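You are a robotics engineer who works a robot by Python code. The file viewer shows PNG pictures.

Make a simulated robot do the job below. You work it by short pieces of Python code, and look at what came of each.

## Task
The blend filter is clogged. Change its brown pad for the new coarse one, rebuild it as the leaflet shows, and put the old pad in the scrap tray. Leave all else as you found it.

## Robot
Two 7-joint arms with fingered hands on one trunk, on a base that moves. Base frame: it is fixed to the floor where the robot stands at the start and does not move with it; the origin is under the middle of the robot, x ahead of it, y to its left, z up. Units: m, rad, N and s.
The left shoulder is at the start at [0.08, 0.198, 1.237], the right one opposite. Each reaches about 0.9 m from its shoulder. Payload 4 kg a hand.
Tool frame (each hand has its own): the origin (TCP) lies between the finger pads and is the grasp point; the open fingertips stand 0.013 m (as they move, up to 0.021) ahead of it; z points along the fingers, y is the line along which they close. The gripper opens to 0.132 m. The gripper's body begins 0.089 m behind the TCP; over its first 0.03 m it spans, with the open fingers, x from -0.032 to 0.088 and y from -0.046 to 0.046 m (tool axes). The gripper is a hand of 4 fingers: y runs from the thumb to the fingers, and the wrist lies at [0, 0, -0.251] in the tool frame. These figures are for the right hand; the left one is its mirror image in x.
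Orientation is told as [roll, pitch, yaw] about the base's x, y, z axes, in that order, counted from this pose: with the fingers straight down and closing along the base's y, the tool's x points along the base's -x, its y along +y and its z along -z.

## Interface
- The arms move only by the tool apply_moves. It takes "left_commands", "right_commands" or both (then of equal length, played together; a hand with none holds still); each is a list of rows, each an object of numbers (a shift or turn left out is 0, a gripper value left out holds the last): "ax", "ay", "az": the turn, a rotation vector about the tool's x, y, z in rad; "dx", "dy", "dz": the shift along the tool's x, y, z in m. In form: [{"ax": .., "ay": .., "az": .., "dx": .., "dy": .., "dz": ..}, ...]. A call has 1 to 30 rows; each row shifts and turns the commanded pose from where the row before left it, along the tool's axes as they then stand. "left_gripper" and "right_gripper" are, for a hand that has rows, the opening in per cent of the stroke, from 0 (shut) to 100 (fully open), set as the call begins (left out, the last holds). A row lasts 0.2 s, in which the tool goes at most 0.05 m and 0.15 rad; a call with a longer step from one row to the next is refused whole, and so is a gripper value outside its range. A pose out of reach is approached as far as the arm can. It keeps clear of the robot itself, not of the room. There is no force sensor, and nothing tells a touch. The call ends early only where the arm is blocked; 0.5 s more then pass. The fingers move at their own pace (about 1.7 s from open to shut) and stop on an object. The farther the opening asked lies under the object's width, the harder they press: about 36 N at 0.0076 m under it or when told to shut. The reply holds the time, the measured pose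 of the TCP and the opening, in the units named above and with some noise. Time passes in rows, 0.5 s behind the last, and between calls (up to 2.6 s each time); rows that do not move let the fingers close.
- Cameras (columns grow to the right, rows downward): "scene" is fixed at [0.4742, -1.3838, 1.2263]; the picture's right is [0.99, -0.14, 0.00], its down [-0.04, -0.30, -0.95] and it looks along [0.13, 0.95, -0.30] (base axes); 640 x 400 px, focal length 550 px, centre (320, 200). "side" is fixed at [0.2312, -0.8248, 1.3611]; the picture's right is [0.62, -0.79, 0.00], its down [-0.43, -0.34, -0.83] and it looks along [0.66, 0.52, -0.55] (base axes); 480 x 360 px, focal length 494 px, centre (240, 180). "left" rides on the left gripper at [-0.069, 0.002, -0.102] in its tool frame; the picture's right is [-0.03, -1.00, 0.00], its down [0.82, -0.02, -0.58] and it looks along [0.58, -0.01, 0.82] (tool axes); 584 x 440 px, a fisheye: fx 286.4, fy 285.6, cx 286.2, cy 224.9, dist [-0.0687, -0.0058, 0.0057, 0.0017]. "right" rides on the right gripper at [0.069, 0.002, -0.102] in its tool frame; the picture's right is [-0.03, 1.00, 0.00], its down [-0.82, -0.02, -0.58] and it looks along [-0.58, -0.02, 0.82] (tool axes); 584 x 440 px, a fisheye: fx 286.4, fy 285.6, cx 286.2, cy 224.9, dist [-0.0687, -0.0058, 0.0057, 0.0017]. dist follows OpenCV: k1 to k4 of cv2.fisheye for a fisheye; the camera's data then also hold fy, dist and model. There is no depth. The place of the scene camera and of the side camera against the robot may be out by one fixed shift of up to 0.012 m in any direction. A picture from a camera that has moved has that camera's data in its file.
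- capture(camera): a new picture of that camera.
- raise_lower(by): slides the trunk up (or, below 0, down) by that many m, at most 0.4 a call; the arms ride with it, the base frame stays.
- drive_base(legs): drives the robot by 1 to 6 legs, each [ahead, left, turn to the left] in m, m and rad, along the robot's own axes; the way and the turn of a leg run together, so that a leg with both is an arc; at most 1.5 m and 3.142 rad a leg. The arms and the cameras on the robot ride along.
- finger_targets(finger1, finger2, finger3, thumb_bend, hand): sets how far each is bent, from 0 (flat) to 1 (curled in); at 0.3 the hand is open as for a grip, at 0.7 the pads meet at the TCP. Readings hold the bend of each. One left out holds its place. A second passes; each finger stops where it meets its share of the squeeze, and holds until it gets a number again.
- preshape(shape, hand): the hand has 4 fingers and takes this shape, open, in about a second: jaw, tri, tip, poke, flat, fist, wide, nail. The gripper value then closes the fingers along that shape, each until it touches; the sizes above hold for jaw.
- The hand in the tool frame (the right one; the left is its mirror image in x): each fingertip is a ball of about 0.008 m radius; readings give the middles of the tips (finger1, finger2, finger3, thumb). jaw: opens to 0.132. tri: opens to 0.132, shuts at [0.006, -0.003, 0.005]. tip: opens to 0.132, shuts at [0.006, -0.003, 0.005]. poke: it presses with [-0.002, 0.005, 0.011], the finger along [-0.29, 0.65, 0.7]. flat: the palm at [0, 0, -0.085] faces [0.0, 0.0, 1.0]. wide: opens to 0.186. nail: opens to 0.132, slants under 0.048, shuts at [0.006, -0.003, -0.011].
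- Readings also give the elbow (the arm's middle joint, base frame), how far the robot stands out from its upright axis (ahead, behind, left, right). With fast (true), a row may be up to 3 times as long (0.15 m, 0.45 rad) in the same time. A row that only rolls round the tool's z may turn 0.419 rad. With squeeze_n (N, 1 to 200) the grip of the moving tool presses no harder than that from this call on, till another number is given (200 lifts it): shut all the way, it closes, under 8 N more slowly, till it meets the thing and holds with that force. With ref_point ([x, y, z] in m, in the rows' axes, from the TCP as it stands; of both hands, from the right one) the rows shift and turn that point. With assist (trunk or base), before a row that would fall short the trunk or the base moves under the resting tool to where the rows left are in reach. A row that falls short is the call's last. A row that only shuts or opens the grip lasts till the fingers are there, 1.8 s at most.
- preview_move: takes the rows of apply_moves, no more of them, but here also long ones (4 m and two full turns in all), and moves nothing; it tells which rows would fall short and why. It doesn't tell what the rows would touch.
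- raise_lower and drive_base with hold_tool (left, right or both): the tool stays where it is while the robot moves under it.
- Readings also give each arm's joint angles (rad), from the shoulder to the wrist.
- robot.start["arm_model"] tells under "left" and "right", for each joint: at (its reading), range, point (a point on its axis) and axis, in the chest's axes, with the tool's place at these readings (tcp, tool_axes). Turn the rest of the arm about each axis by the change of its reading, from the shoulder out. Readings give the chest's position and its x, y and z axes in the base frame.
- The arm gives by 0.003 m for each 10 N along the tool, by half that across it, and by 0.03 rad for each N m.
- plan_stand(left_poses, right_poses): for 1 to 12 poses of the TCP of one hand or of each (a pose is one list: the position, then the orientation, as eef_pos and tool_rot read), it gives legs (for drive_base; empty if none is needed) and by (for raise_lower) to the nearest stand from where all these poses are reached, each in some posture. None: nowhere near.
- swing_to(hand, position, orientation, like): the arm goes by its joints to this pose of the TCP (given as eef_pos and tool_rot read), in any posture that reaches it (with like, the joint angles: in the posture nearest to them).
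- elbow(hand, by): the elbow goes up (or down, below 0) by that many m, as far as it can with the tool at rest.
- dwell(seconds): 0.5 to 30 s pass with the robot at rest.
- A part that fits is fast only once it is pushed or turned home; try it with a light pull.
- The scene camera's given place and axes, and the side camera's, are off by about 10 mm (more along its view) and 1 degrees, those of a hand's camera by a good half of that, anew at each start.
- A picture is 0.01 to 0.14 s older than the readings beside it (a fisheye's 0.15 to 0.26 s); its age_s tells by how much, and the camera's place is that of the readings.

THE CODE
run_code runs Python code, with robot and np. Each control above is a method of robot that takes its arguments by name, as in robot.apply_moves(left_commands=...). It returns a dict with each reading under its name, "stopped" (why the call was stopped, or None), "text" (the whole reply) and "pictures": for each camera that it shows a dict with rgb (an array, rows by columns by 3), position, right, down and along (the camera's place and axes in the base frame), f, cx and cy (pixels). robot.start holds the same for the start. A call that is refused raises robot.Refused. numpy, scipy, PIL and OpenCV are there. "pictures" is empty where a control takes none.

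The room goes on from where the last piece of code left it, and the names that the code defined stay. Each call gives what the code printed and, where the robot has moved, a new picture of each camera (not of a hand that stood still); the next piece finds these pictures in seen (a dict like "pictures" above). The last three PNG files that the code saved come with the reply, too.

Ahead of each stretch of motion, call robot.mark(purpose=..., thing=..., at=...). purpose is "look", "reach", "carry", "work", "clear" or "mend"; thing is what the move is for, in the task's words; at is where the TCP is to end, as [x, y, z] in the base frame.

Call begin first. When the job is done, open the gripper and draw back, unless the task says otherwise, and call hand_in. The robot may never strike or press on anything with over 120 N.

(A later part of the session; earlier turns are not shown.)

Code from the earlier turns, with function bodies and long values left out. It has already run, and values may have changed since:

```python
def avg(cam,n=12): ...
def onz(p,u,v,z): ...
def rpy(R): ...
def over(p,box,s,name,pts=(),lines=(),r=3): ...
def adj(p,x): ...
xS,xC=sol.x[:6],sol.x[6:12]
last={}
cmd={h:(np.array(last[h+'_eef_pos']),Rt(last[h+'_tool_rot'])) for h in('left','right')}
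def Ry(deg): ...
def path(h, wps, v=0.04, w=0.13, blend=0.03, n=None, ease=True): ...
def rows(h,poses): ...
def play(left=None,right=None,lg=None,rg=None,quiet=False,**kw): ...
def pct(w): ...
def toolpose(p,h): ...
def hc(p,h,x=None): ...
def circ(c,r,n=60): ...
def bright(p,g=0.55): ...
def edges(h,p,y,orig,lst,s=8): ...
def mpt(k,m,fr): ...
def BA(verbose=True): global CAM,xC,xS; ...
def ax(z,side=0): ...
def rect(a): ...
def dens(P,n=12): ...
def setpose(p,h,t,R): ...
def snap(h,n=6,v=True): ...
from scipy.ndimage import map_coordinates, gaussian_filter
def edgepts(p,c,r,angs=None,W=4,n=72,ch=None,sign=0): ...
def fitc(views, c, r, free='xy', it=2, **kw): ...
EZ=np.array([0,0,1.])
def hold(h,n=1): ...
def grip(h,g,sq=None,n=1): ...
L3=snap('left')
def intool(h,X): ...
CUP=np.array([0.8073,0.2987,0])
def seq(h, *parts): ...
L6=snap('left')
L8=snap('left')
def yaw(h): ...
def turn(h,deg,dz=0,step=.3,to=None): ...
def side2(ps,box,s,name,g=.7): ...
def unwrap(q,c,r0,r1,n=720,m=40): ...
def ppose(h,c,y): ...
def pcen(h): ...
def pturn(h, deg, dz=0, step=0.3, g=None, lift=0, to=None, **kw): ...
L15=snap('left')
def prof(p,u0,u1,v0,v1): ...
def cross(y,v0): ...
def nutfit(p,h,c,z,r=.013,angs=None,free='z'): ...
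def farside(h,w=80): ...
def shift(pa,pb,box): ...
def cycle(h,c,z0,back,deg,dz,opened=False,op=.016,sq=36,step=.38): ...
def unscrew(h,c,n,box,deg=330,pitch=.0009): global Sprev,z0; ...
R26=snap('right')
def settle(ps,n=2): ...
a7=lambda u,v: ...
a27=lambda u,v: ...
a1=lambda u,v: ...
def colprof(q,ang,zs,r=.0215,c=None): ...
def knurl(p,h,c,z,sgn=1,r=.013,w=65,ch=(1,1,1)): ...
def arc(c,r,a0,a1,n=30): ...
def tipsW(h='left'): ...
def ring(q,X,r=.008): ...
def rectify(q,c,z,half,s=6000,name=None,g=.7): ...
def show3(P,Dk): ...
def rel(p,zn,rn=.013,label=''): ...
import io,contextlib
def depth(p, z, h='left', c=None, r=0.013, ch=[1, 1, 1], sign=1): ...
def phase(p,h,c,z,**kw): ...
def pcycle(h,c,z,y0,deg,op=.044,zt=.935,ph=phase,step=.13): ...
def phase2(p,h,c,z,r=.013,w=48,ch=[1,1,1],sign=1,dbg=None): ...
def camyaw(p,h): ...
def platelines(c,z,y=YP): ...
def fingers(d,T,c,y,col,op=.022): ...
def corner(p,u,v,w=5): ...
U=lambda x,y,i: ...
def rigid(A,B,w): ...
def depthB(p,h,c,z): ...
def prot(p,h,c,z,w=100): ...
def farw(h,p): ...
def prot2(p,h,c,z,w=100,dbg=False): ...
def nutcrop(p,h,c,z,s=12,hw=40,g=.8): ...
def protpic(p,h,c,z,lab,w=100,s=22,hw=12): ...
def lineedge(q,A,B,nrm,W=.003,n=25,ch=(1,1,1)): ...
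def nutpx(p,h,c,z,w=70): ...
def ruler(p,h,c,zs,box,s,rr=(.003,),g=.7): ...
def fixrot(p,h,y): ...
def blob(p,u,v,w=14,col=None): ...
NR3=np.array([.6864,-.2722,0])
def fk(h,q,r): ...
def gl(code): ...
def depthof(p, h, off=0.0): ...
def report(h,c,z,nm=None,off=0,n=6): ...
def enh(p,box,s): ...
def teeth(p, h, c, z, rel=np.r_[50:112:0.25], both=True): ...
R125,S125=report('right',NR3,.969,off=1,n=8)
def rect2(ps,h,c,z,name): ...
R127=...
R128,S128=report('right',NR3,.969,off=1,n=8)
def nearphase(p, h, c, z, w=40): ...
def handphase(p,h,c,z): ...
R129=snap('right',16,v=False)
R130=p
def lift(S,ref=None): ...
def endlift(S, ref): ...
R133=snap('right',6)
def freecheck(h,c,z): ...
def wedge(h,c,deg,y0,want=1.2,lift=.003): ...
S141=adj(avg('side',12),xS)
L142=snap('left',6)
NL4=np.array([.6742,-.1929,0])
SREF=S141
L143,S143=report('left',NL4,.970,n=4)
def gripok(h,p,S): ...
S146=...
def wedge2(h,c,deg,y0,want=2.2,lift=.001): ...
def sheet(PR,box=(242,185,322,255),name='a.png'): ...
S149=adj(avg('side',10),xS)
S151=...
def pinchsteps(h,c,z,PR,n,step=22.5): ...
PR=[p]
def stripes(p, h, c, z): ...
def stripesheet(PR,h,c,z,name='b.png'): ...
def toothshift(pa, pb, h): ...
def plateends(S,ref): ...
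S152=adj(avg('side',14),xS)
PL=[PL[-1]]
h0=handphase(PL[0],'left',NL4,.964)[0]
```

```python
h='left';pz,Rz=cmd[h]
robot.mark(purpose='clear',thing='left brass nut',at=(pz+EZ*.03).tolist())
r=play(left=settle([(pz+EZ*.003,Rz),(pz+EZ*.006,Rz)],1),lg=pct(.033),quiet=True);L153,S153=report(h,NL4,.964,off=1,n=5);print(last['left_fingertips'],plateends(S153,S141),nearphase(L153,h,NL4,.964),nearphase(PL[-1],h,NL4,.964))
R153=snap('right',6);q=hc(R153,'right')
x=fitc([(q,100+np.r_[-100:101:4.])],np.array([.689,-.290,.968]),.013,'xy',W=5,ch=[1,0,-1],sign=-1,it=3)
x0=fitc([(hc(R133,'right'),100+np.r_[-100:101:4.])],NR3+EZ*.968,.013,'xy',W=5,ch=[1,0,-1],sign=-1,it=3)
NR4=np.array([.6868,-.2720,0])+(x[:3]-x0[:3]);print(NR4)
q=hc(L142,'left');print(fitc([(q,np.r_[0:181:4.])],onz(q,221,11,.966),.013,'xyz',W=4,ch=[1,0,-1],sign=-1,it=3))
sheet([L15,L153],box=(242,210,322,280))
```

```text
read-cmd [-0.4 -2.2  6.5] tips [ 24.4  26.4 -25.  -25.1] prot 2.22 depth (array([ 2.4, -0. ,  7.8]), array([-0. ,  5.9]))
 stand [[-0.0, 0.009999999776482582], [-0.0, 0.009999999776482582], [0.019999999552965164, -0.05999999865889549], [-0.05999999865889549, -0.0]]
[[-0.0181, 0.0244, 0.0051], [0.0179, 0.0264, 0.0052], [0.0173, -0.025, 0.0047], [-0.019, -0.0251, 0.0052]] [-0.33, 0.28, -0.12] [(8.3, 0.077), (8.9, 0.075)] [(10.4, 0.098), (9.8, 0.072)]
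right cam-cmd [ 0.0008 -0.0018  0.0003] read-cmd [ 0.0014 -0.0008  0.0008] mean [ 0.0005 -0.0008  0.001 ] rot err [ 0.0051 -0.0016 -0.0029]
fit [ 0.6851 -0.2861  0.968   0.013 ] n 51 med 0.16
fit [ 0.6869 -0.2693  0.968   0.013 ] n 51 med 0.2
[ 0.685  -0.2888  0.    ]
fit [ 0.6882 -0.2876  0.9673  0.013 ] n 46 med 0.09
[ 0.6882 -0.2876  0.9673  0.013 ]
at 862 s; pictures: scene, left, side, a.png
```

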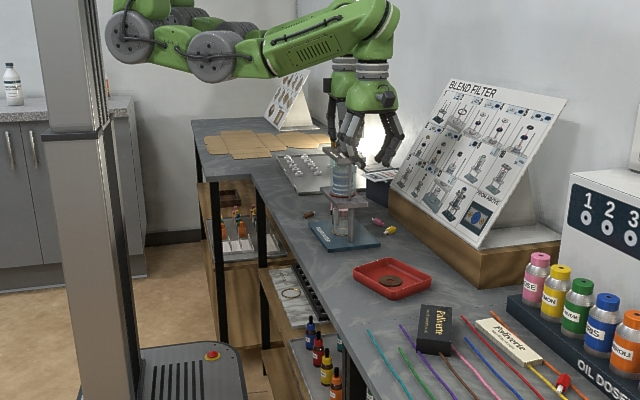

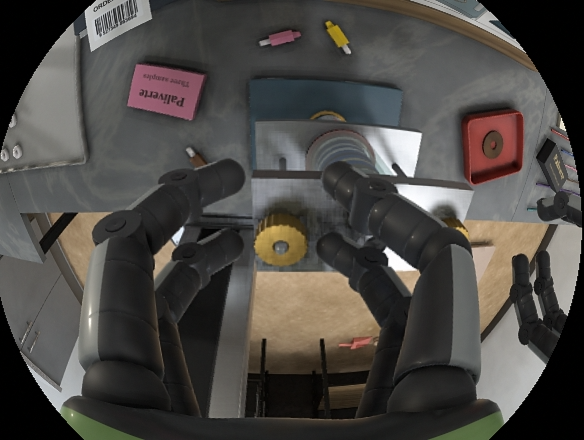

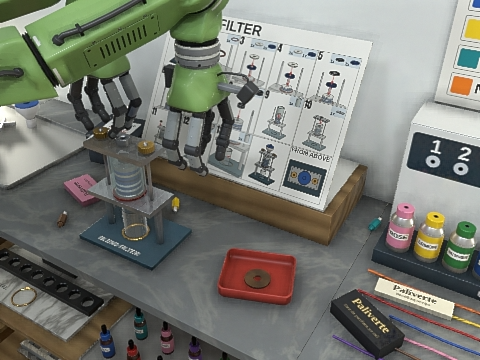

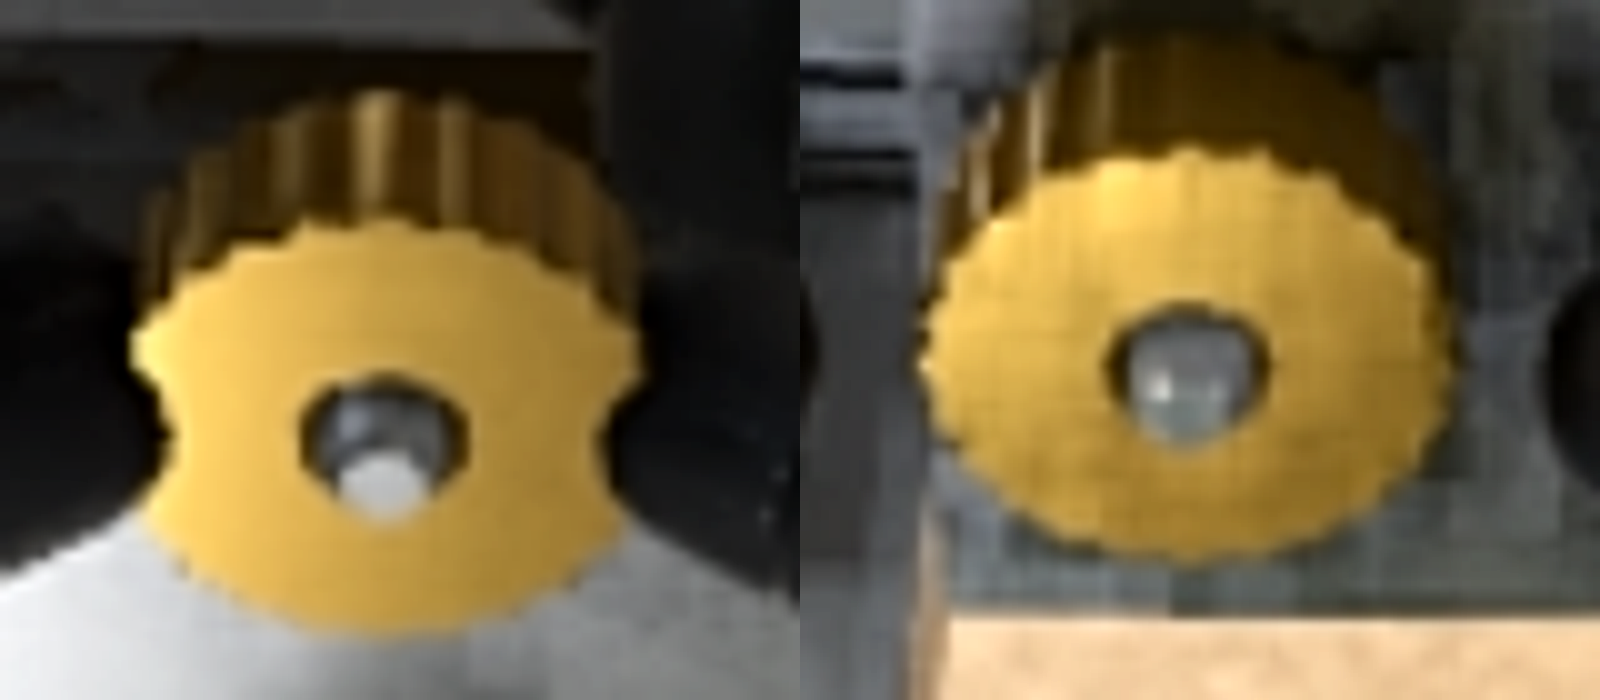

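```python
NR4=np.array([.6857,-.2892,0]);CUPc=np.array([*np.array(CUP)[:2],0])
pz,Rz=cmd['left']
pl=path('left',[(pz+EZ*.035,Ry(12)),((.70,-.05,1.02),Ry(45)),(CUPc+[-.02,-.04,.95],Ry(95)),(CUPc+EZ*.885,Ry(99))],v=.042,blend=[.02,.08,.06])
pz,Rz=cmd['right'];tg=ppose('right',NR4+EZ*.987,125)
pr=[(pz,Rz)]*5+path('right',[(tg[0]+[.003,-.03,.004],Ry(118)),tg],v=.012,blend=.02)
print(len(pl),len(pr))
robot.mark(purpose='reach',thing='right brass nut; funnel with its lid',at=tg[0].tolist())
r=play(left=settle(pl,1),right=pr,lg=pct(.038),rg=pct(.038))
R154=snap('right',6);L154=snap('left',6)
for fr in('xyz','xy'): x=nutfit(R154,'right',NR4,.968,angs=farside('right',100),free=fr)
side2([L8,L154],(180,90,400,300),3.6,'a.png',g=.8);side2([L3,L6],(130,60,450,360),2.5,'b.png',g=.8)
```

```text
17 14
t 866.5 stopped None chest [0.2115, -0.0371, 1.349]
  left [0.8109, 0.2969, 0.8917] [0.001, 0.0, 1.723] w 0.0381 cmd [0.8073 0.2987 0.885 ] q [0.138, 0.592, 0.309, 0.819, 2.407, 2.131, -0.82]
  right [0.6959, -0.3036, 0.9898] [-0.004, 0.001, 2.183] w 0.0373 cmd [ 0.696  -0.3039  0.987 ] q [0.298, -0.445, 1.602, 0.789, 2.14, 2.525, -1.813]
right cam-cmd [-0.0001  0.0001  0.0021] read-cmd [-0.0001  0.0003  0.0028] mean [ 0.0004 -0.0007  0.0012] rot err [ 0.0011 -0.003  -0.0001]
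left cam-cmd [0.0023 0.0004 0.0069] read-cmd [ 0.0036 -0.0018  0.0067] mean [-0.0011 -0.0008  0.0069] rot err [-0.0006  0.002  -0.0056]
fit [ 0.6863 -0.2908  0.9697  0.013 ] n 51 med 0.07
fit [ 0.6856 -0.2896  0.968   0.013 ] n 51 med 0.12
at 867 s; pictures: scene, right, left, side, a.png, b.png
```

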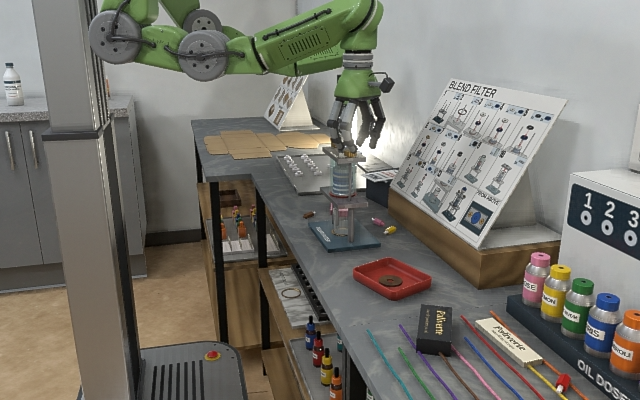

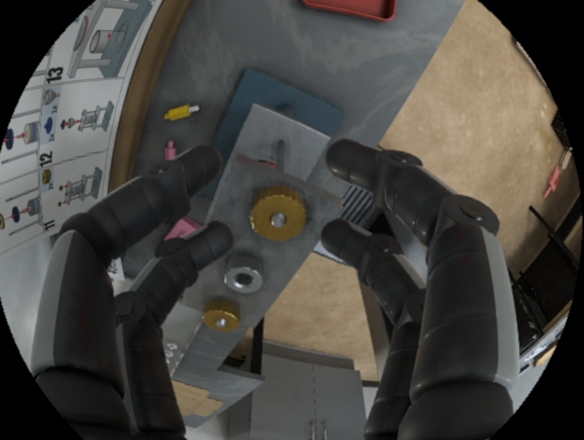

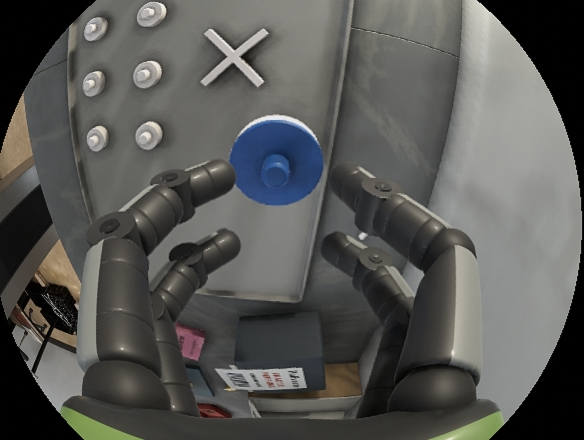

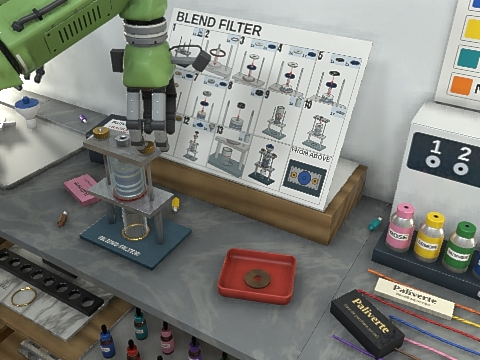

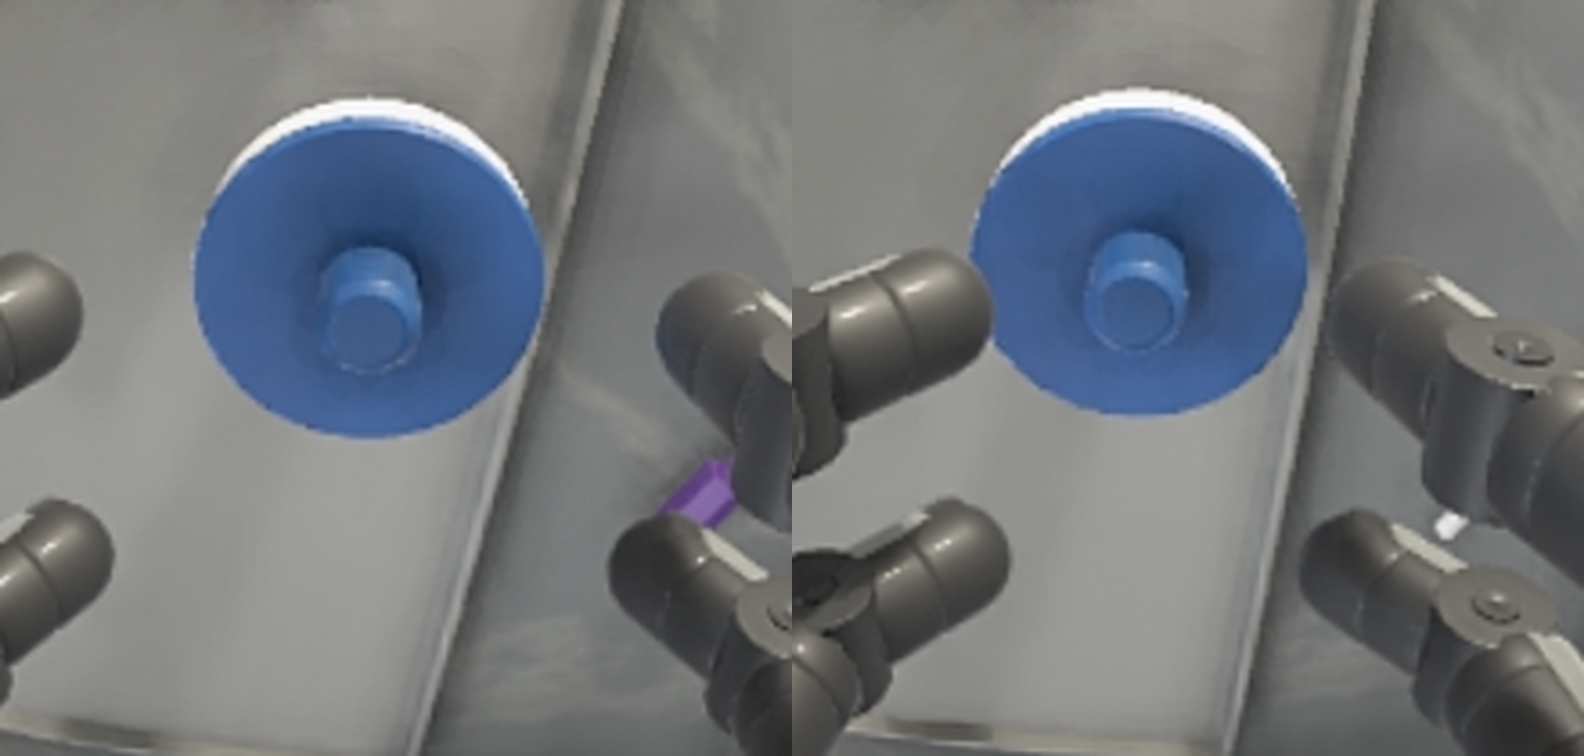

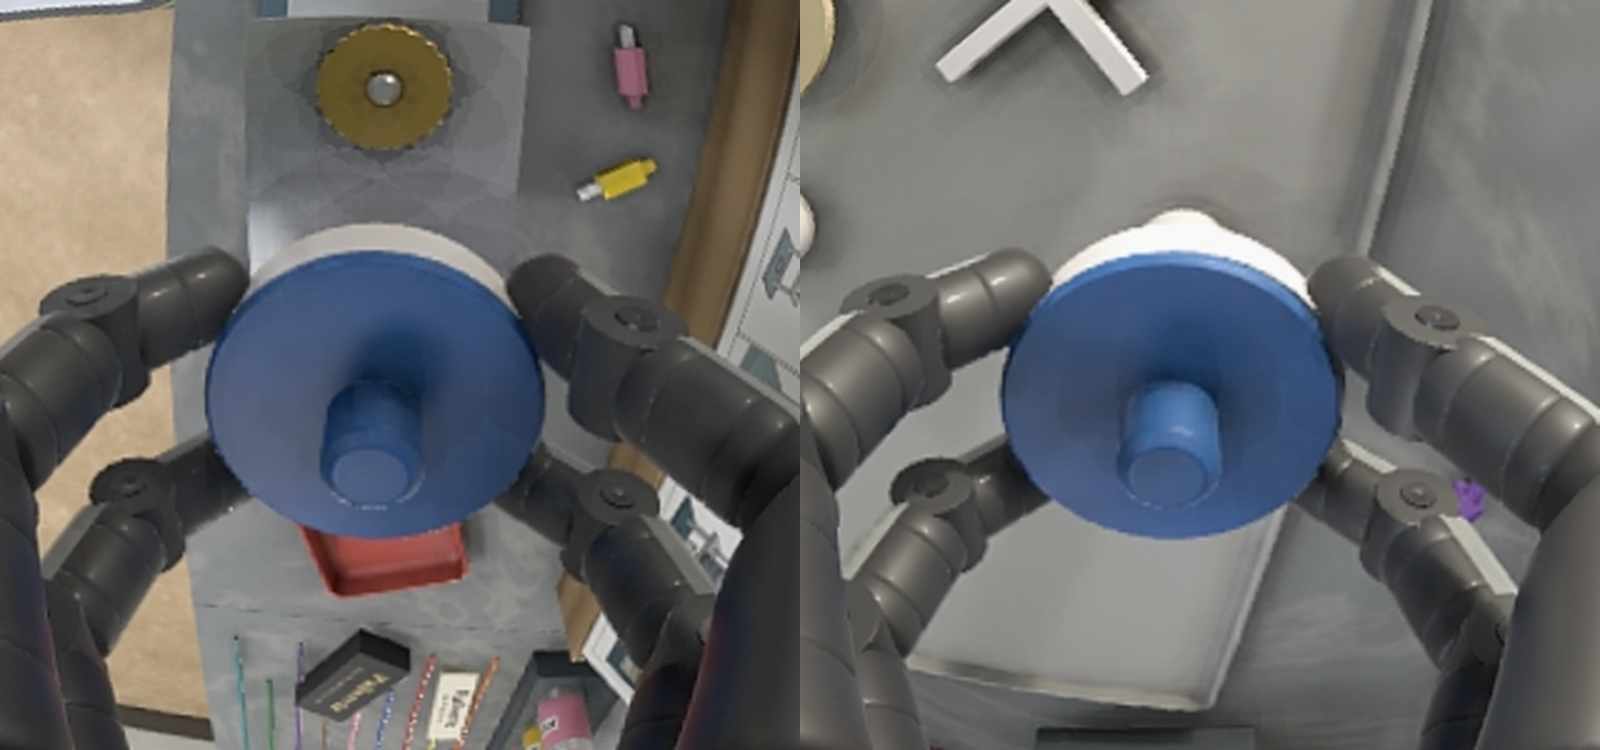

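```python
NR4=np.array([.6860,-.2902,0]);h='right';tg=ppose(h,NR4+EZ*.9708,125)
r=play(right=settle(path(h,[tg],v=.006),1),quiet=True);R155,S155=report(h,NR4,.968,off=1,n=6);print(plateends(S155,S141),nearphase(R155,h,NR4,.968))
sheet([R125,R155],box=(235,205,315,275))
```

```text
read-cmd [-0.1 -0.9  1.6] tips [ 27.2  27.  -26.6 -27.2] prot 1.44 depth (array([0.8, 0.5, 1.6]), array([0.5, 2.5]))
 stand [[-0.20000000298023224, -0.09000000357627869], [-0.019999999552965164, 0.019999999552965164], [0.30000001192092896, 0.18000000715255737], [-0.05000000074505806, -0.07999999821186066]]
[0.1, 0.06, -0.04] [(2.3, 0.05), (9.2, 0.073)]
at 868 s; pictures: scene, right, side, a.png
```

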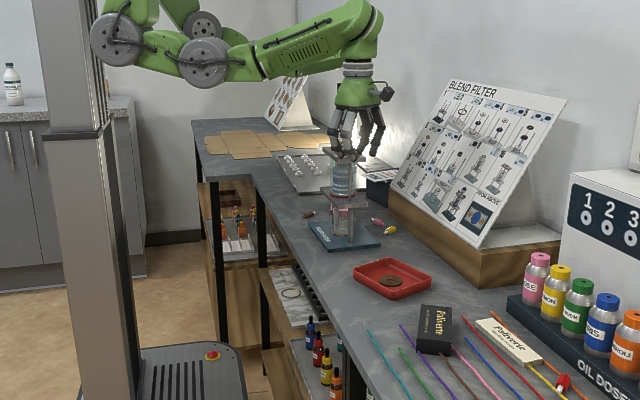

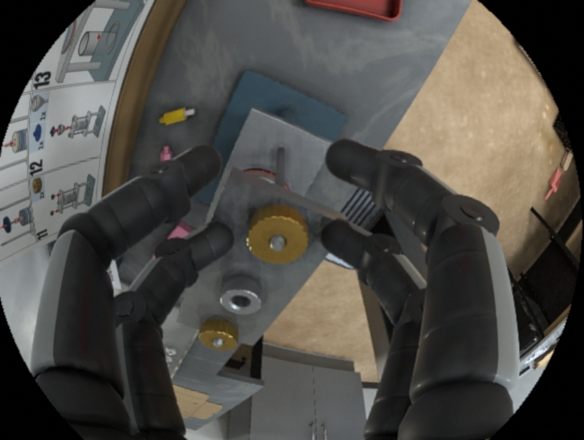

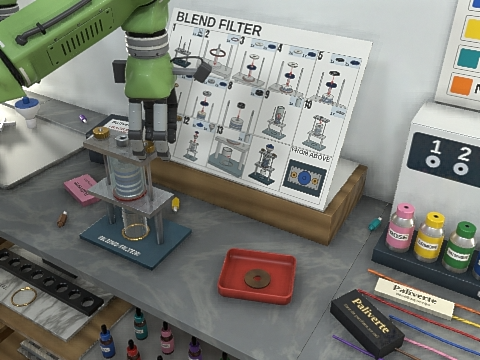

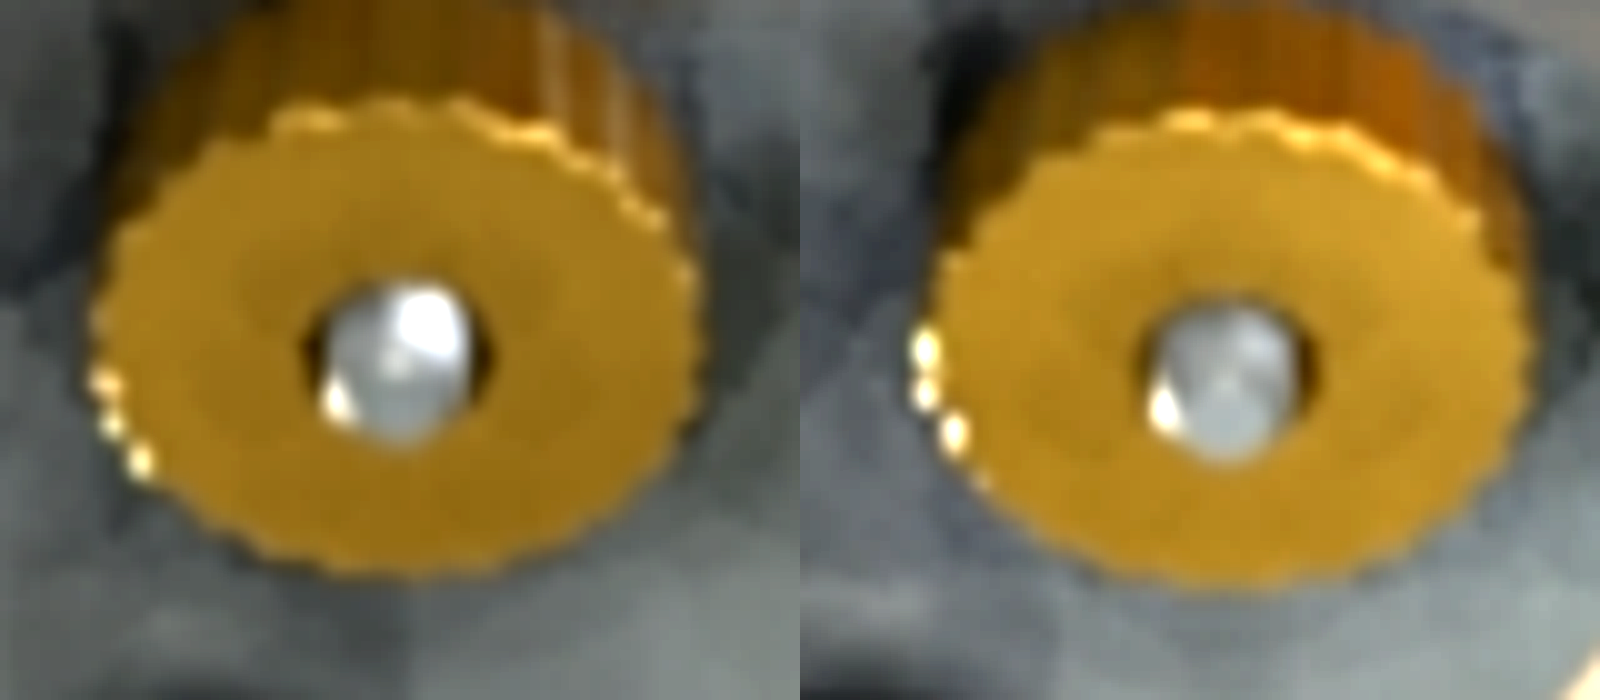

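```python
h='right';pz,Rz=cmd[h];tgt=pz+Rz@np.array([.0002,.0005,0])-EZ*.0013;SREF=S155
robot.mark(purpose='work',thing='right brass nut',at=ppose(h,NR4+EZ*.9695,35)[0].tolist())
r=play(right=[(pz,Rz)]+[(tgt,Rz)]*6,rg=0,squeeze_n=200,quiet=True);p,S=report(h,NR4,.968,off=1,n=5);PR=[p];print(last['right_fingertips'])
tp=np.abs(np.array(last['right_fingertips'])[:,1])
if .0135<tp[1]<.018 and .0135<tp[2]<.018:
    h0=handphase(p,h,NR4,.968);print(h0);h0=h0[0]
    for k_ in range(3):
        with contextlib.redirect_stdout(io.StringIO()): r=pturn(h,-22.5,step=.12)
        p,S=report(h,NR4,.968,off=1,n=6);PR.append(p);hp=handphase(p,h,NR4,.968);print(round(yaw(h),1),hp,plateends(S,S155),round(np.degrees(r[h+'_tool_rot'][2])-yaw(h),2))
        if abs((hp[0]-h0+7.5)%15-7.5)>3 or np.abs(shift(SREF,S,(130,250,160,270))).max()>.4 or np.abs(np.array(last[h+'_fingertips'])[1:3,1]).min()<.013: break
        h0=hp[0]
sheet(PR,box=(235,205,315,275))
```

```text
read-cmd [-0.1  0.9  2.9] tips [  5.3  13.  -14.7  -1.3] prot 3.21 depth (array([-0.9, -0.9,  1.1]), array([-0.7, -0.1]))
 stand [[-0.009999999776482582, 0.009999999776482582], [0.03999999910593033, 0.03999999910593033], [-0.019999999552965164, 0.009999999776482582], [-0.09000000357627869, -0.05000000074505806]]
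[[0.0179, 0.0053, 0.0025], [-0.0181, 0.013, 0.0042], [-0.0176, -0.0147, 0.0046], [0.0193, -0.0013, 0.0047]]
at 871 s; pictures: scene, right, side, a.png
```

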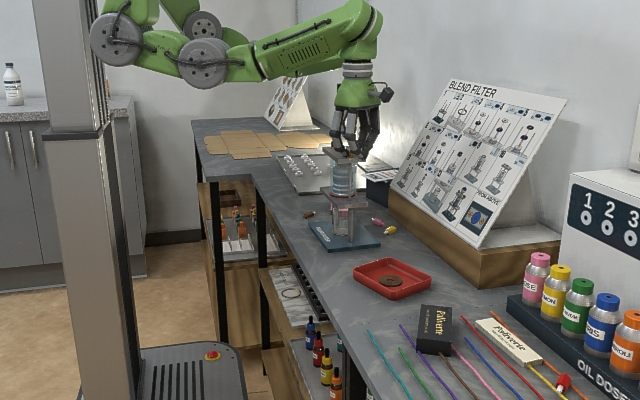

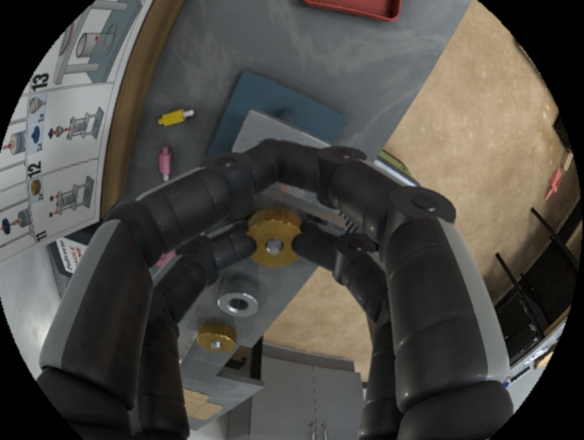

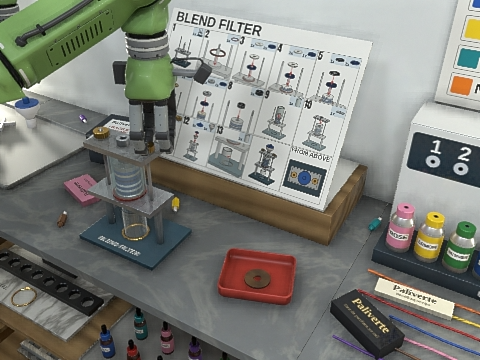

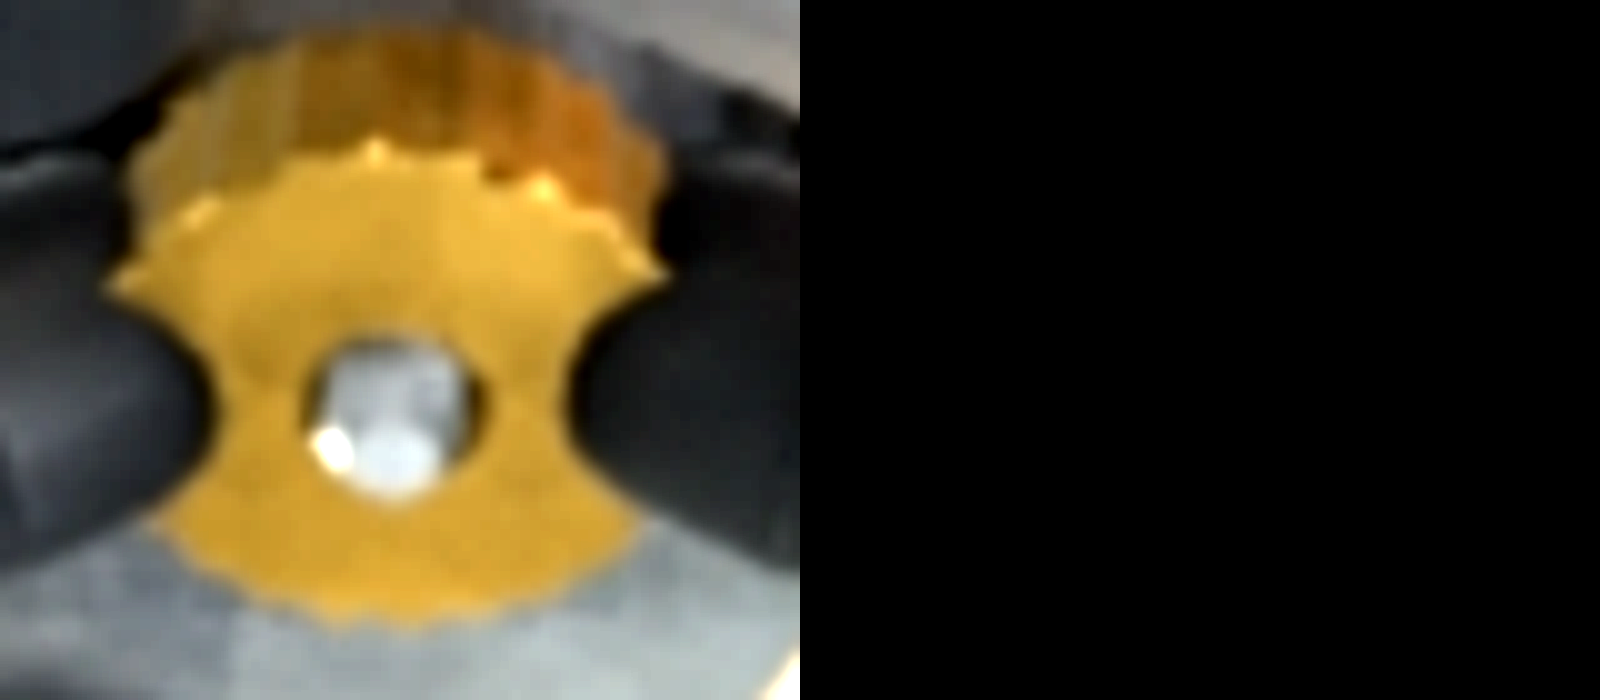

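```python
h='right';p=PR[0];h0=handphase(p,h,NR4,.968);print(h0);h0=h0[0]
for k_ in range(3):
    with contextlib.redirect_stdout(io.StringIO()): r=pturn(h,-22.5,step=.12)
    p,S=report(h,NR4,.968,off=1,n=6);PR.append(p);hp=handphase(p,h,NR4,.968);print(round(yaw(h),1),hp,plateends(S,S155),round(np.degrees(r[h+'_tool_rot'][2])-yaw(h),2))
    if abs((hp[0]-h0+7.5)%15-7.5)>3 or np.abs(shift(SREF,S,(130,250,160,270))).max()>.4 or np.abs(np.array(last[h+'_fingertips'])[1:3,1]).min()<.0115: break
    h0=hp[0]
sheet(PR,box=(235,205,315,275))
```

```text
(np.float64(0.6), 0.137, np.float64(6.6), 0.078)
 read-cmd [-0.6  0.7  1.2] tips [  5.3  13.  -14.7  -1.3] prot -2.18 depth (array([-1.9, -1. ,  2.1]), array([-0.8, -0.2]))
 stand [[-0.029999999329447746, 0.019999999552965164], [0.05000000074505806, 0.03999999910593033], [-0.03999999910593033, 0.009999999776482582], [-0.019999999552965164, -0.029999999329447746]]
102.5 (np.float64(14.9), 0.098, np.float64(1.6), 0.114) [0.01, 0.01, 0.07] -0.23
 read-cmd [-0.6  0.3  1.9] tips [  5.3  13.8 -14.7  -1.3] prot 0.45 depth (array([ 0.1, -0.5, -0.1]), array([-0.4, -0.5]))
 stand [[0.0, 0.019999999552965164], [0.03999999910593033, 0.05000000074505806], [-0.07000000029802322, -0.029999999329447746], [-0.03999999910593033, 0.019999999552965164]]
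80.0 (np.float64(0.6), 0.127, np.float64(8.0), 0.036) [0.04, 0.02, 0.11] -0.07
 read-cmd [-0.2  0.7  1.7] tips [  5.3  13.8 -14.7  -1.3] prot -2.31 depth (array([-0.2, -0.4,  0.1]), array([-0.3, -0.5]))
 stand [[0.019999999552965164, 0.029999999329447746], [0.05999999865889549, 0.05000000074505806], [-0.019999999552965164, -0.019999999552965164], [-0.029999999329447746, 0.009999999776482582]]
57.5 (np.float64(2.2), 0.11, np.float64(3.2), 0.021) [0.05, 0.07, 0.17] 0.02
at 875 s; pictures: scene, right, side, a.png
```

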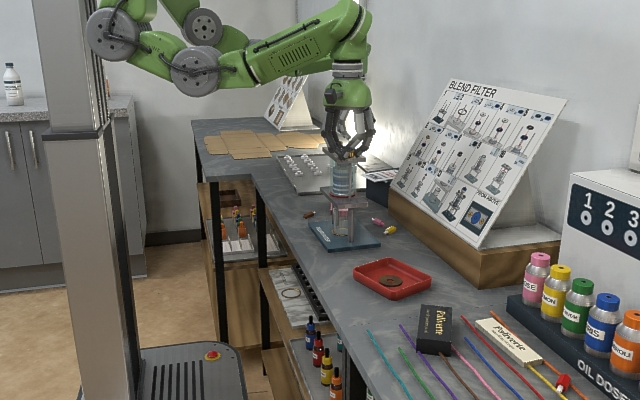

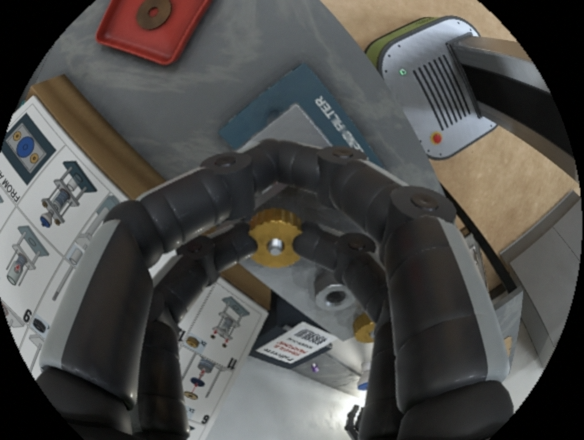

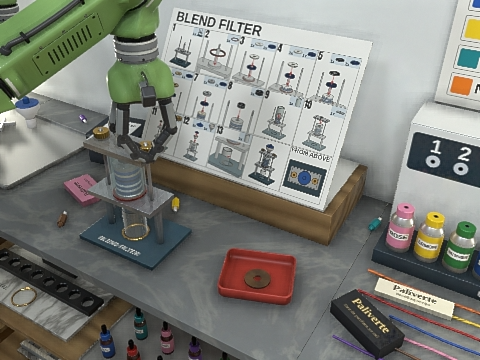

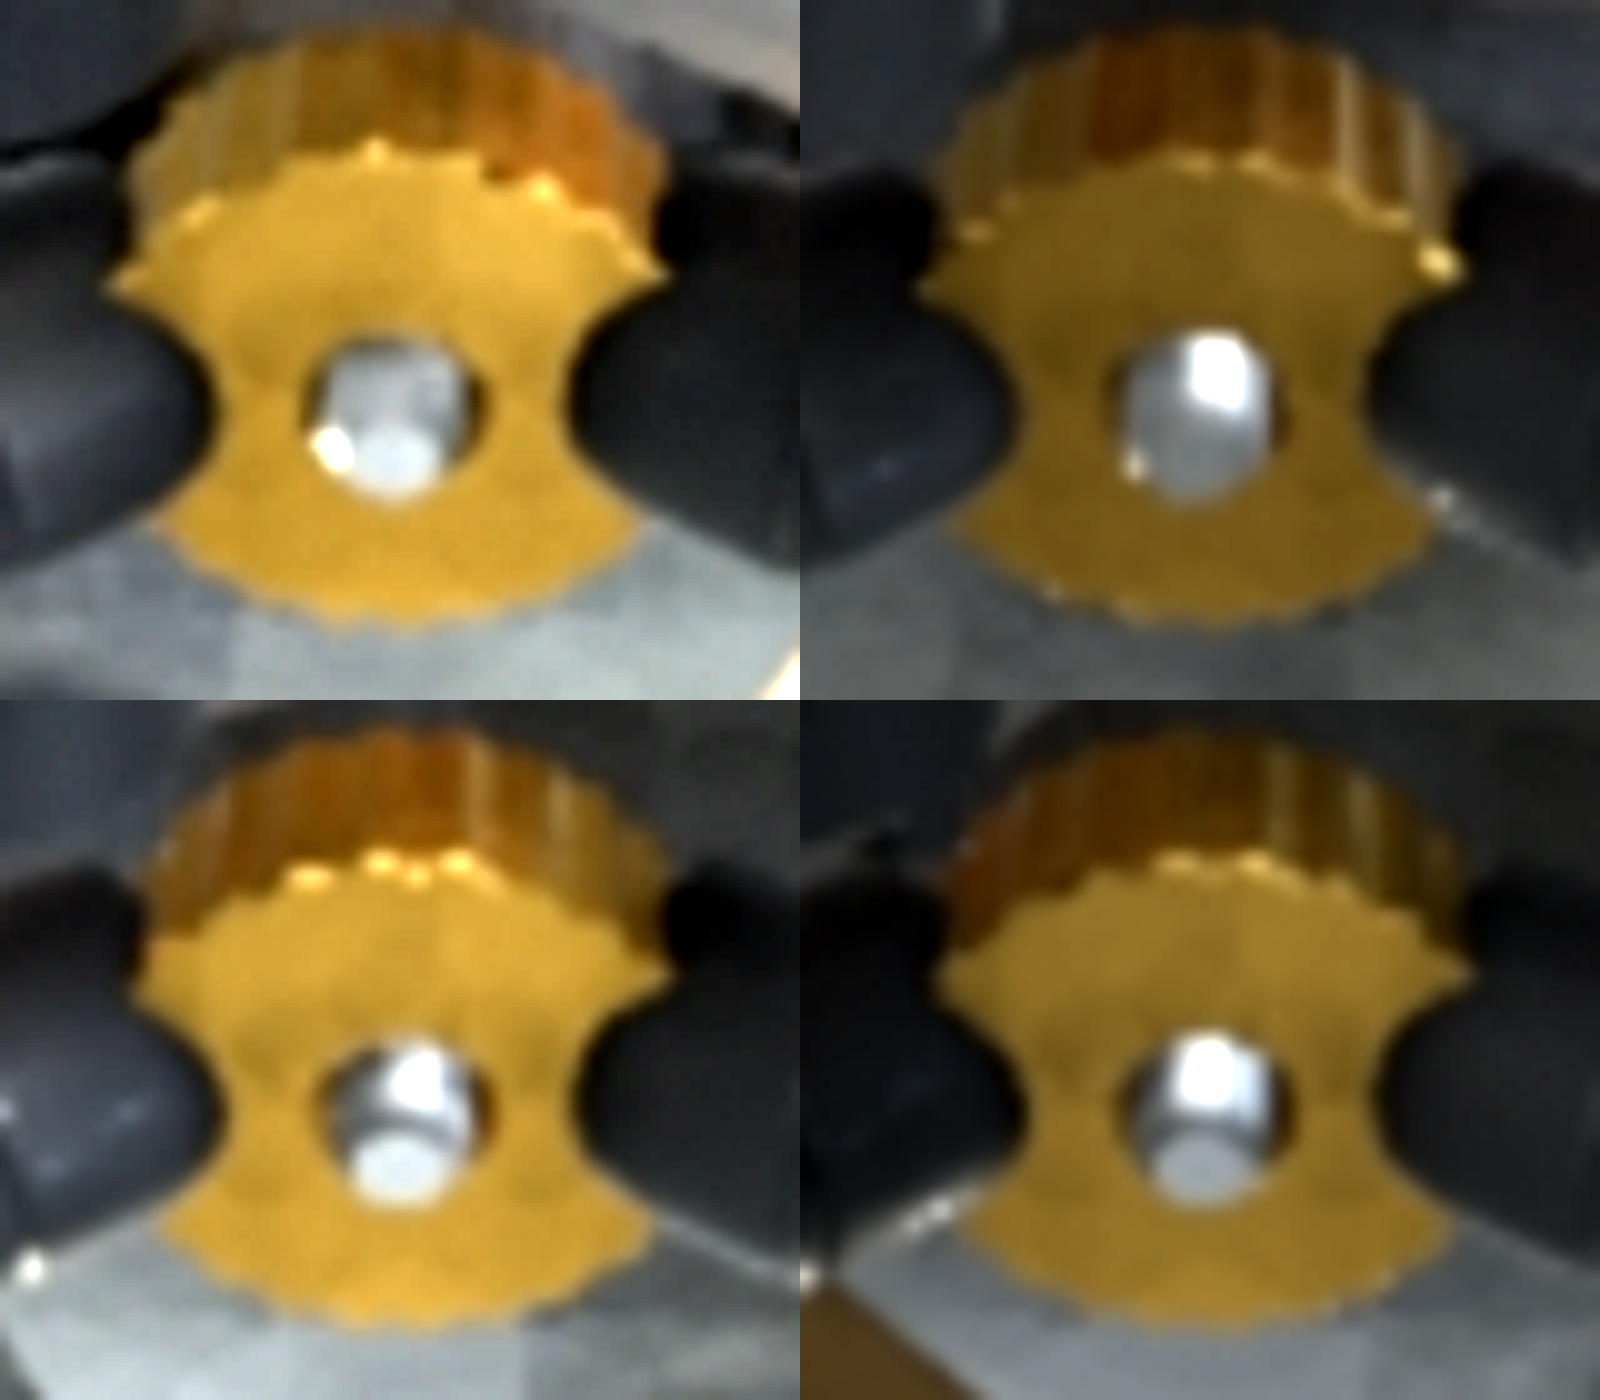

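```python
h='right';PR=PR[-1:];h0=handphase(PR[0],h,NR4,.968)[0]
for k_ in range(2):
    with contextlib.redirect_stdout(io.StringIO()): r=pturn(h,-22.5,step=.12)
    p,S=report(h,NR4,.968,off=1,n=8);PR.append(p);hp=handphase(p,h,NR4,.968);print(round(yaw(h),1),hp,plateends(S,S155),round(np.degrees(r[h+'_tool_rot'][2])-yaw(h),2))
    if abs((hp[0]-h0+7.5)%15-7.5)>3 or np.abs(shift(SREF,S,(130,250,160,270))).max()>.4 or np.abs(np.array(last[h+'_fingertips'])[1:3,1]).min()<.0115: break
    h0=hp[0]
sheet(PR+[R26],box=(235,205,315,275))
```

```text
read-cmd [-0.8  0.7  1.9] tips [  5.3  13.8 -14.7  -1.3] prot -1.7 depth (array([-1.1, -0.2,  1.2]), array([-0.2, -0.2]))
 stand [[0.0, -0.019999999552965164], [0.03999999910593033, 0.05000000074505806], [0.019999999552965164, -0.009999999776482582], [-0.03999999910593033, 0.009999999776482582]]
35.0 (np.float64(3.2), 0.122, np.float64(11.8), 0.06) [-0.24, 0.1, 0.86] 0.12
 read-cmd [-0.5  0.5  2.2] tips [  5.3  13.8 -14.7  -1.3] prot -2.28 depth (array([-2. , -0. ,  2.3]), array([ 0.1, -0. ]))
 stand [[-0.029999999329447746, 0.0], [0.029999999329447746, 0.05000000074505806], [0.029999999329447746, -0.029999999329447746], [-0.05999999865889549, -0.029999999329447746]]
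12.5 (np.float64(7.9), 0.06, np.float64(3.9), 0.104) [-0.75, 0.03, 0.86] 0.62
at 878 s; pictures: scene, right, side, a.png
```

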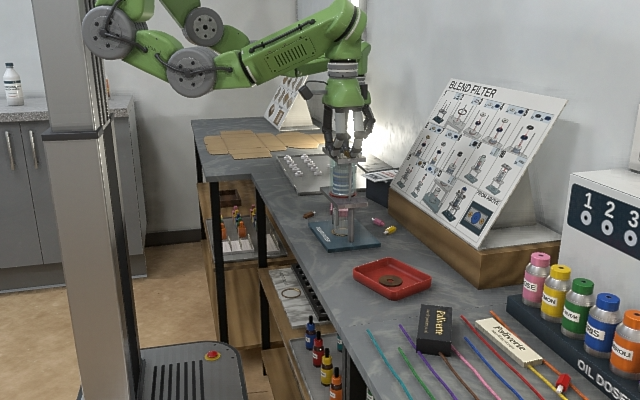

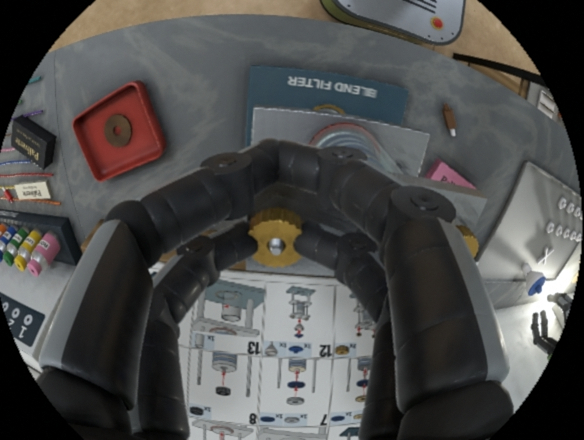

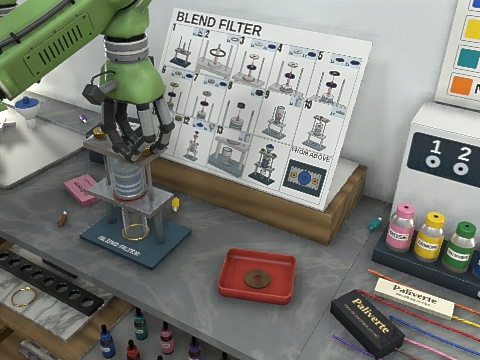

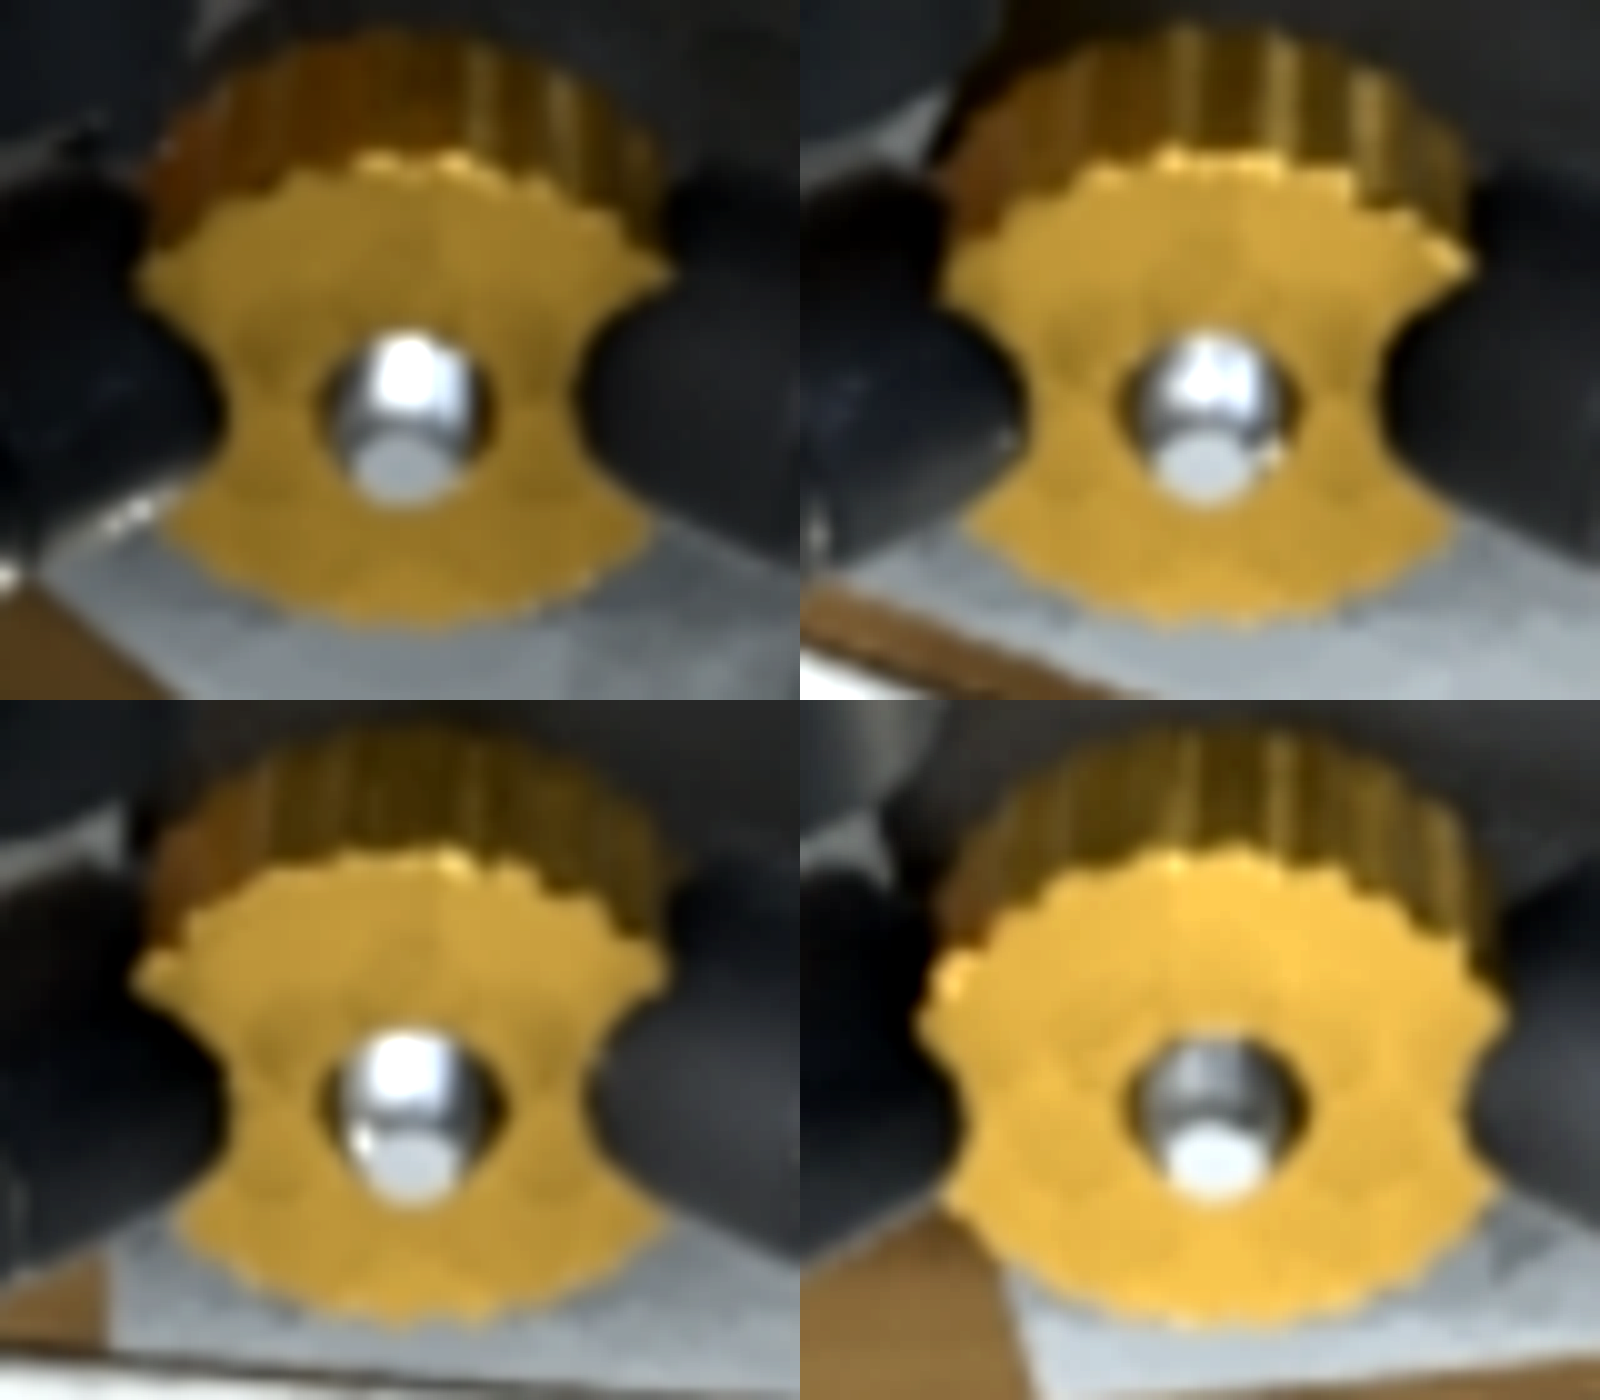

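```python
def lidfit(p,c,r=.027,free='xyz',y=None):
    q=hc(p,'left');t,R=toolpose(p,'left');y=np.degrees(rpy(R)[2])+180
    return fitc([(q,y+np.r_[-95:96:4.])],c,r,free,W=7,ch=[-1,0,1],sign=-1,it=4)
x8=lidfit(L8,CUPc+EZ*.8294,free='xyr');rl=x8[3]
x6=lidfit(L6,CUPc+EZ*.835,r=rl);print(Ry(99).T@(x6[:3]-L6['cmd']))
x3=lidfit(L3,L3['cmd']+EZ*.004,r=rl);print(Ry(99).T@(x3[:3]-L3['cmd']))
L156=snap('left',6);xF=lidfit(L156,CUPc+[-.003,0,.8235],r=rl)
q3=hc(L3,'left');xn3=fitc([(q3,np.r_[0:360:4.])],np.array([.6603,-.1902,.9704]),.013,'xyz',W=4,ch=[1,0,-1],sign=-1,it=3)
over(bright(hc(L156,'left'),.8),(210,100,350,220),6,'a.png',lines=[circ(xF[:3],rl)])
```

```text
fit [0.8072 0.2978 0.8294 0.0293] n 48 med 0.09
fit [0.806  0.2966 0.8327 0.0293] n 48 med 0.11
[ 0.0018  0.0016 -0.0017]
fit [ 0.6712 -0.2387  1.0098  0.0293] n 48 med 0.09
[ 0.0017  0.0007 -0.0018]
left cam-cmd [0.0024 0.0002 0.0069] read-cmd [ 0.0037 -0.0019  0.0068] mean [-0.0004 -0.0008  0.007 ] rot err [-0.0018  0.0017 -0.0052]
fit [0.8034 0.2974 0.8222 0.0293] n 48 med 0.09
fit [ 0.6606 -0.19    0.9704  0.013 ] n 90 med 0.07
at 878 s; pictures: a.png
```

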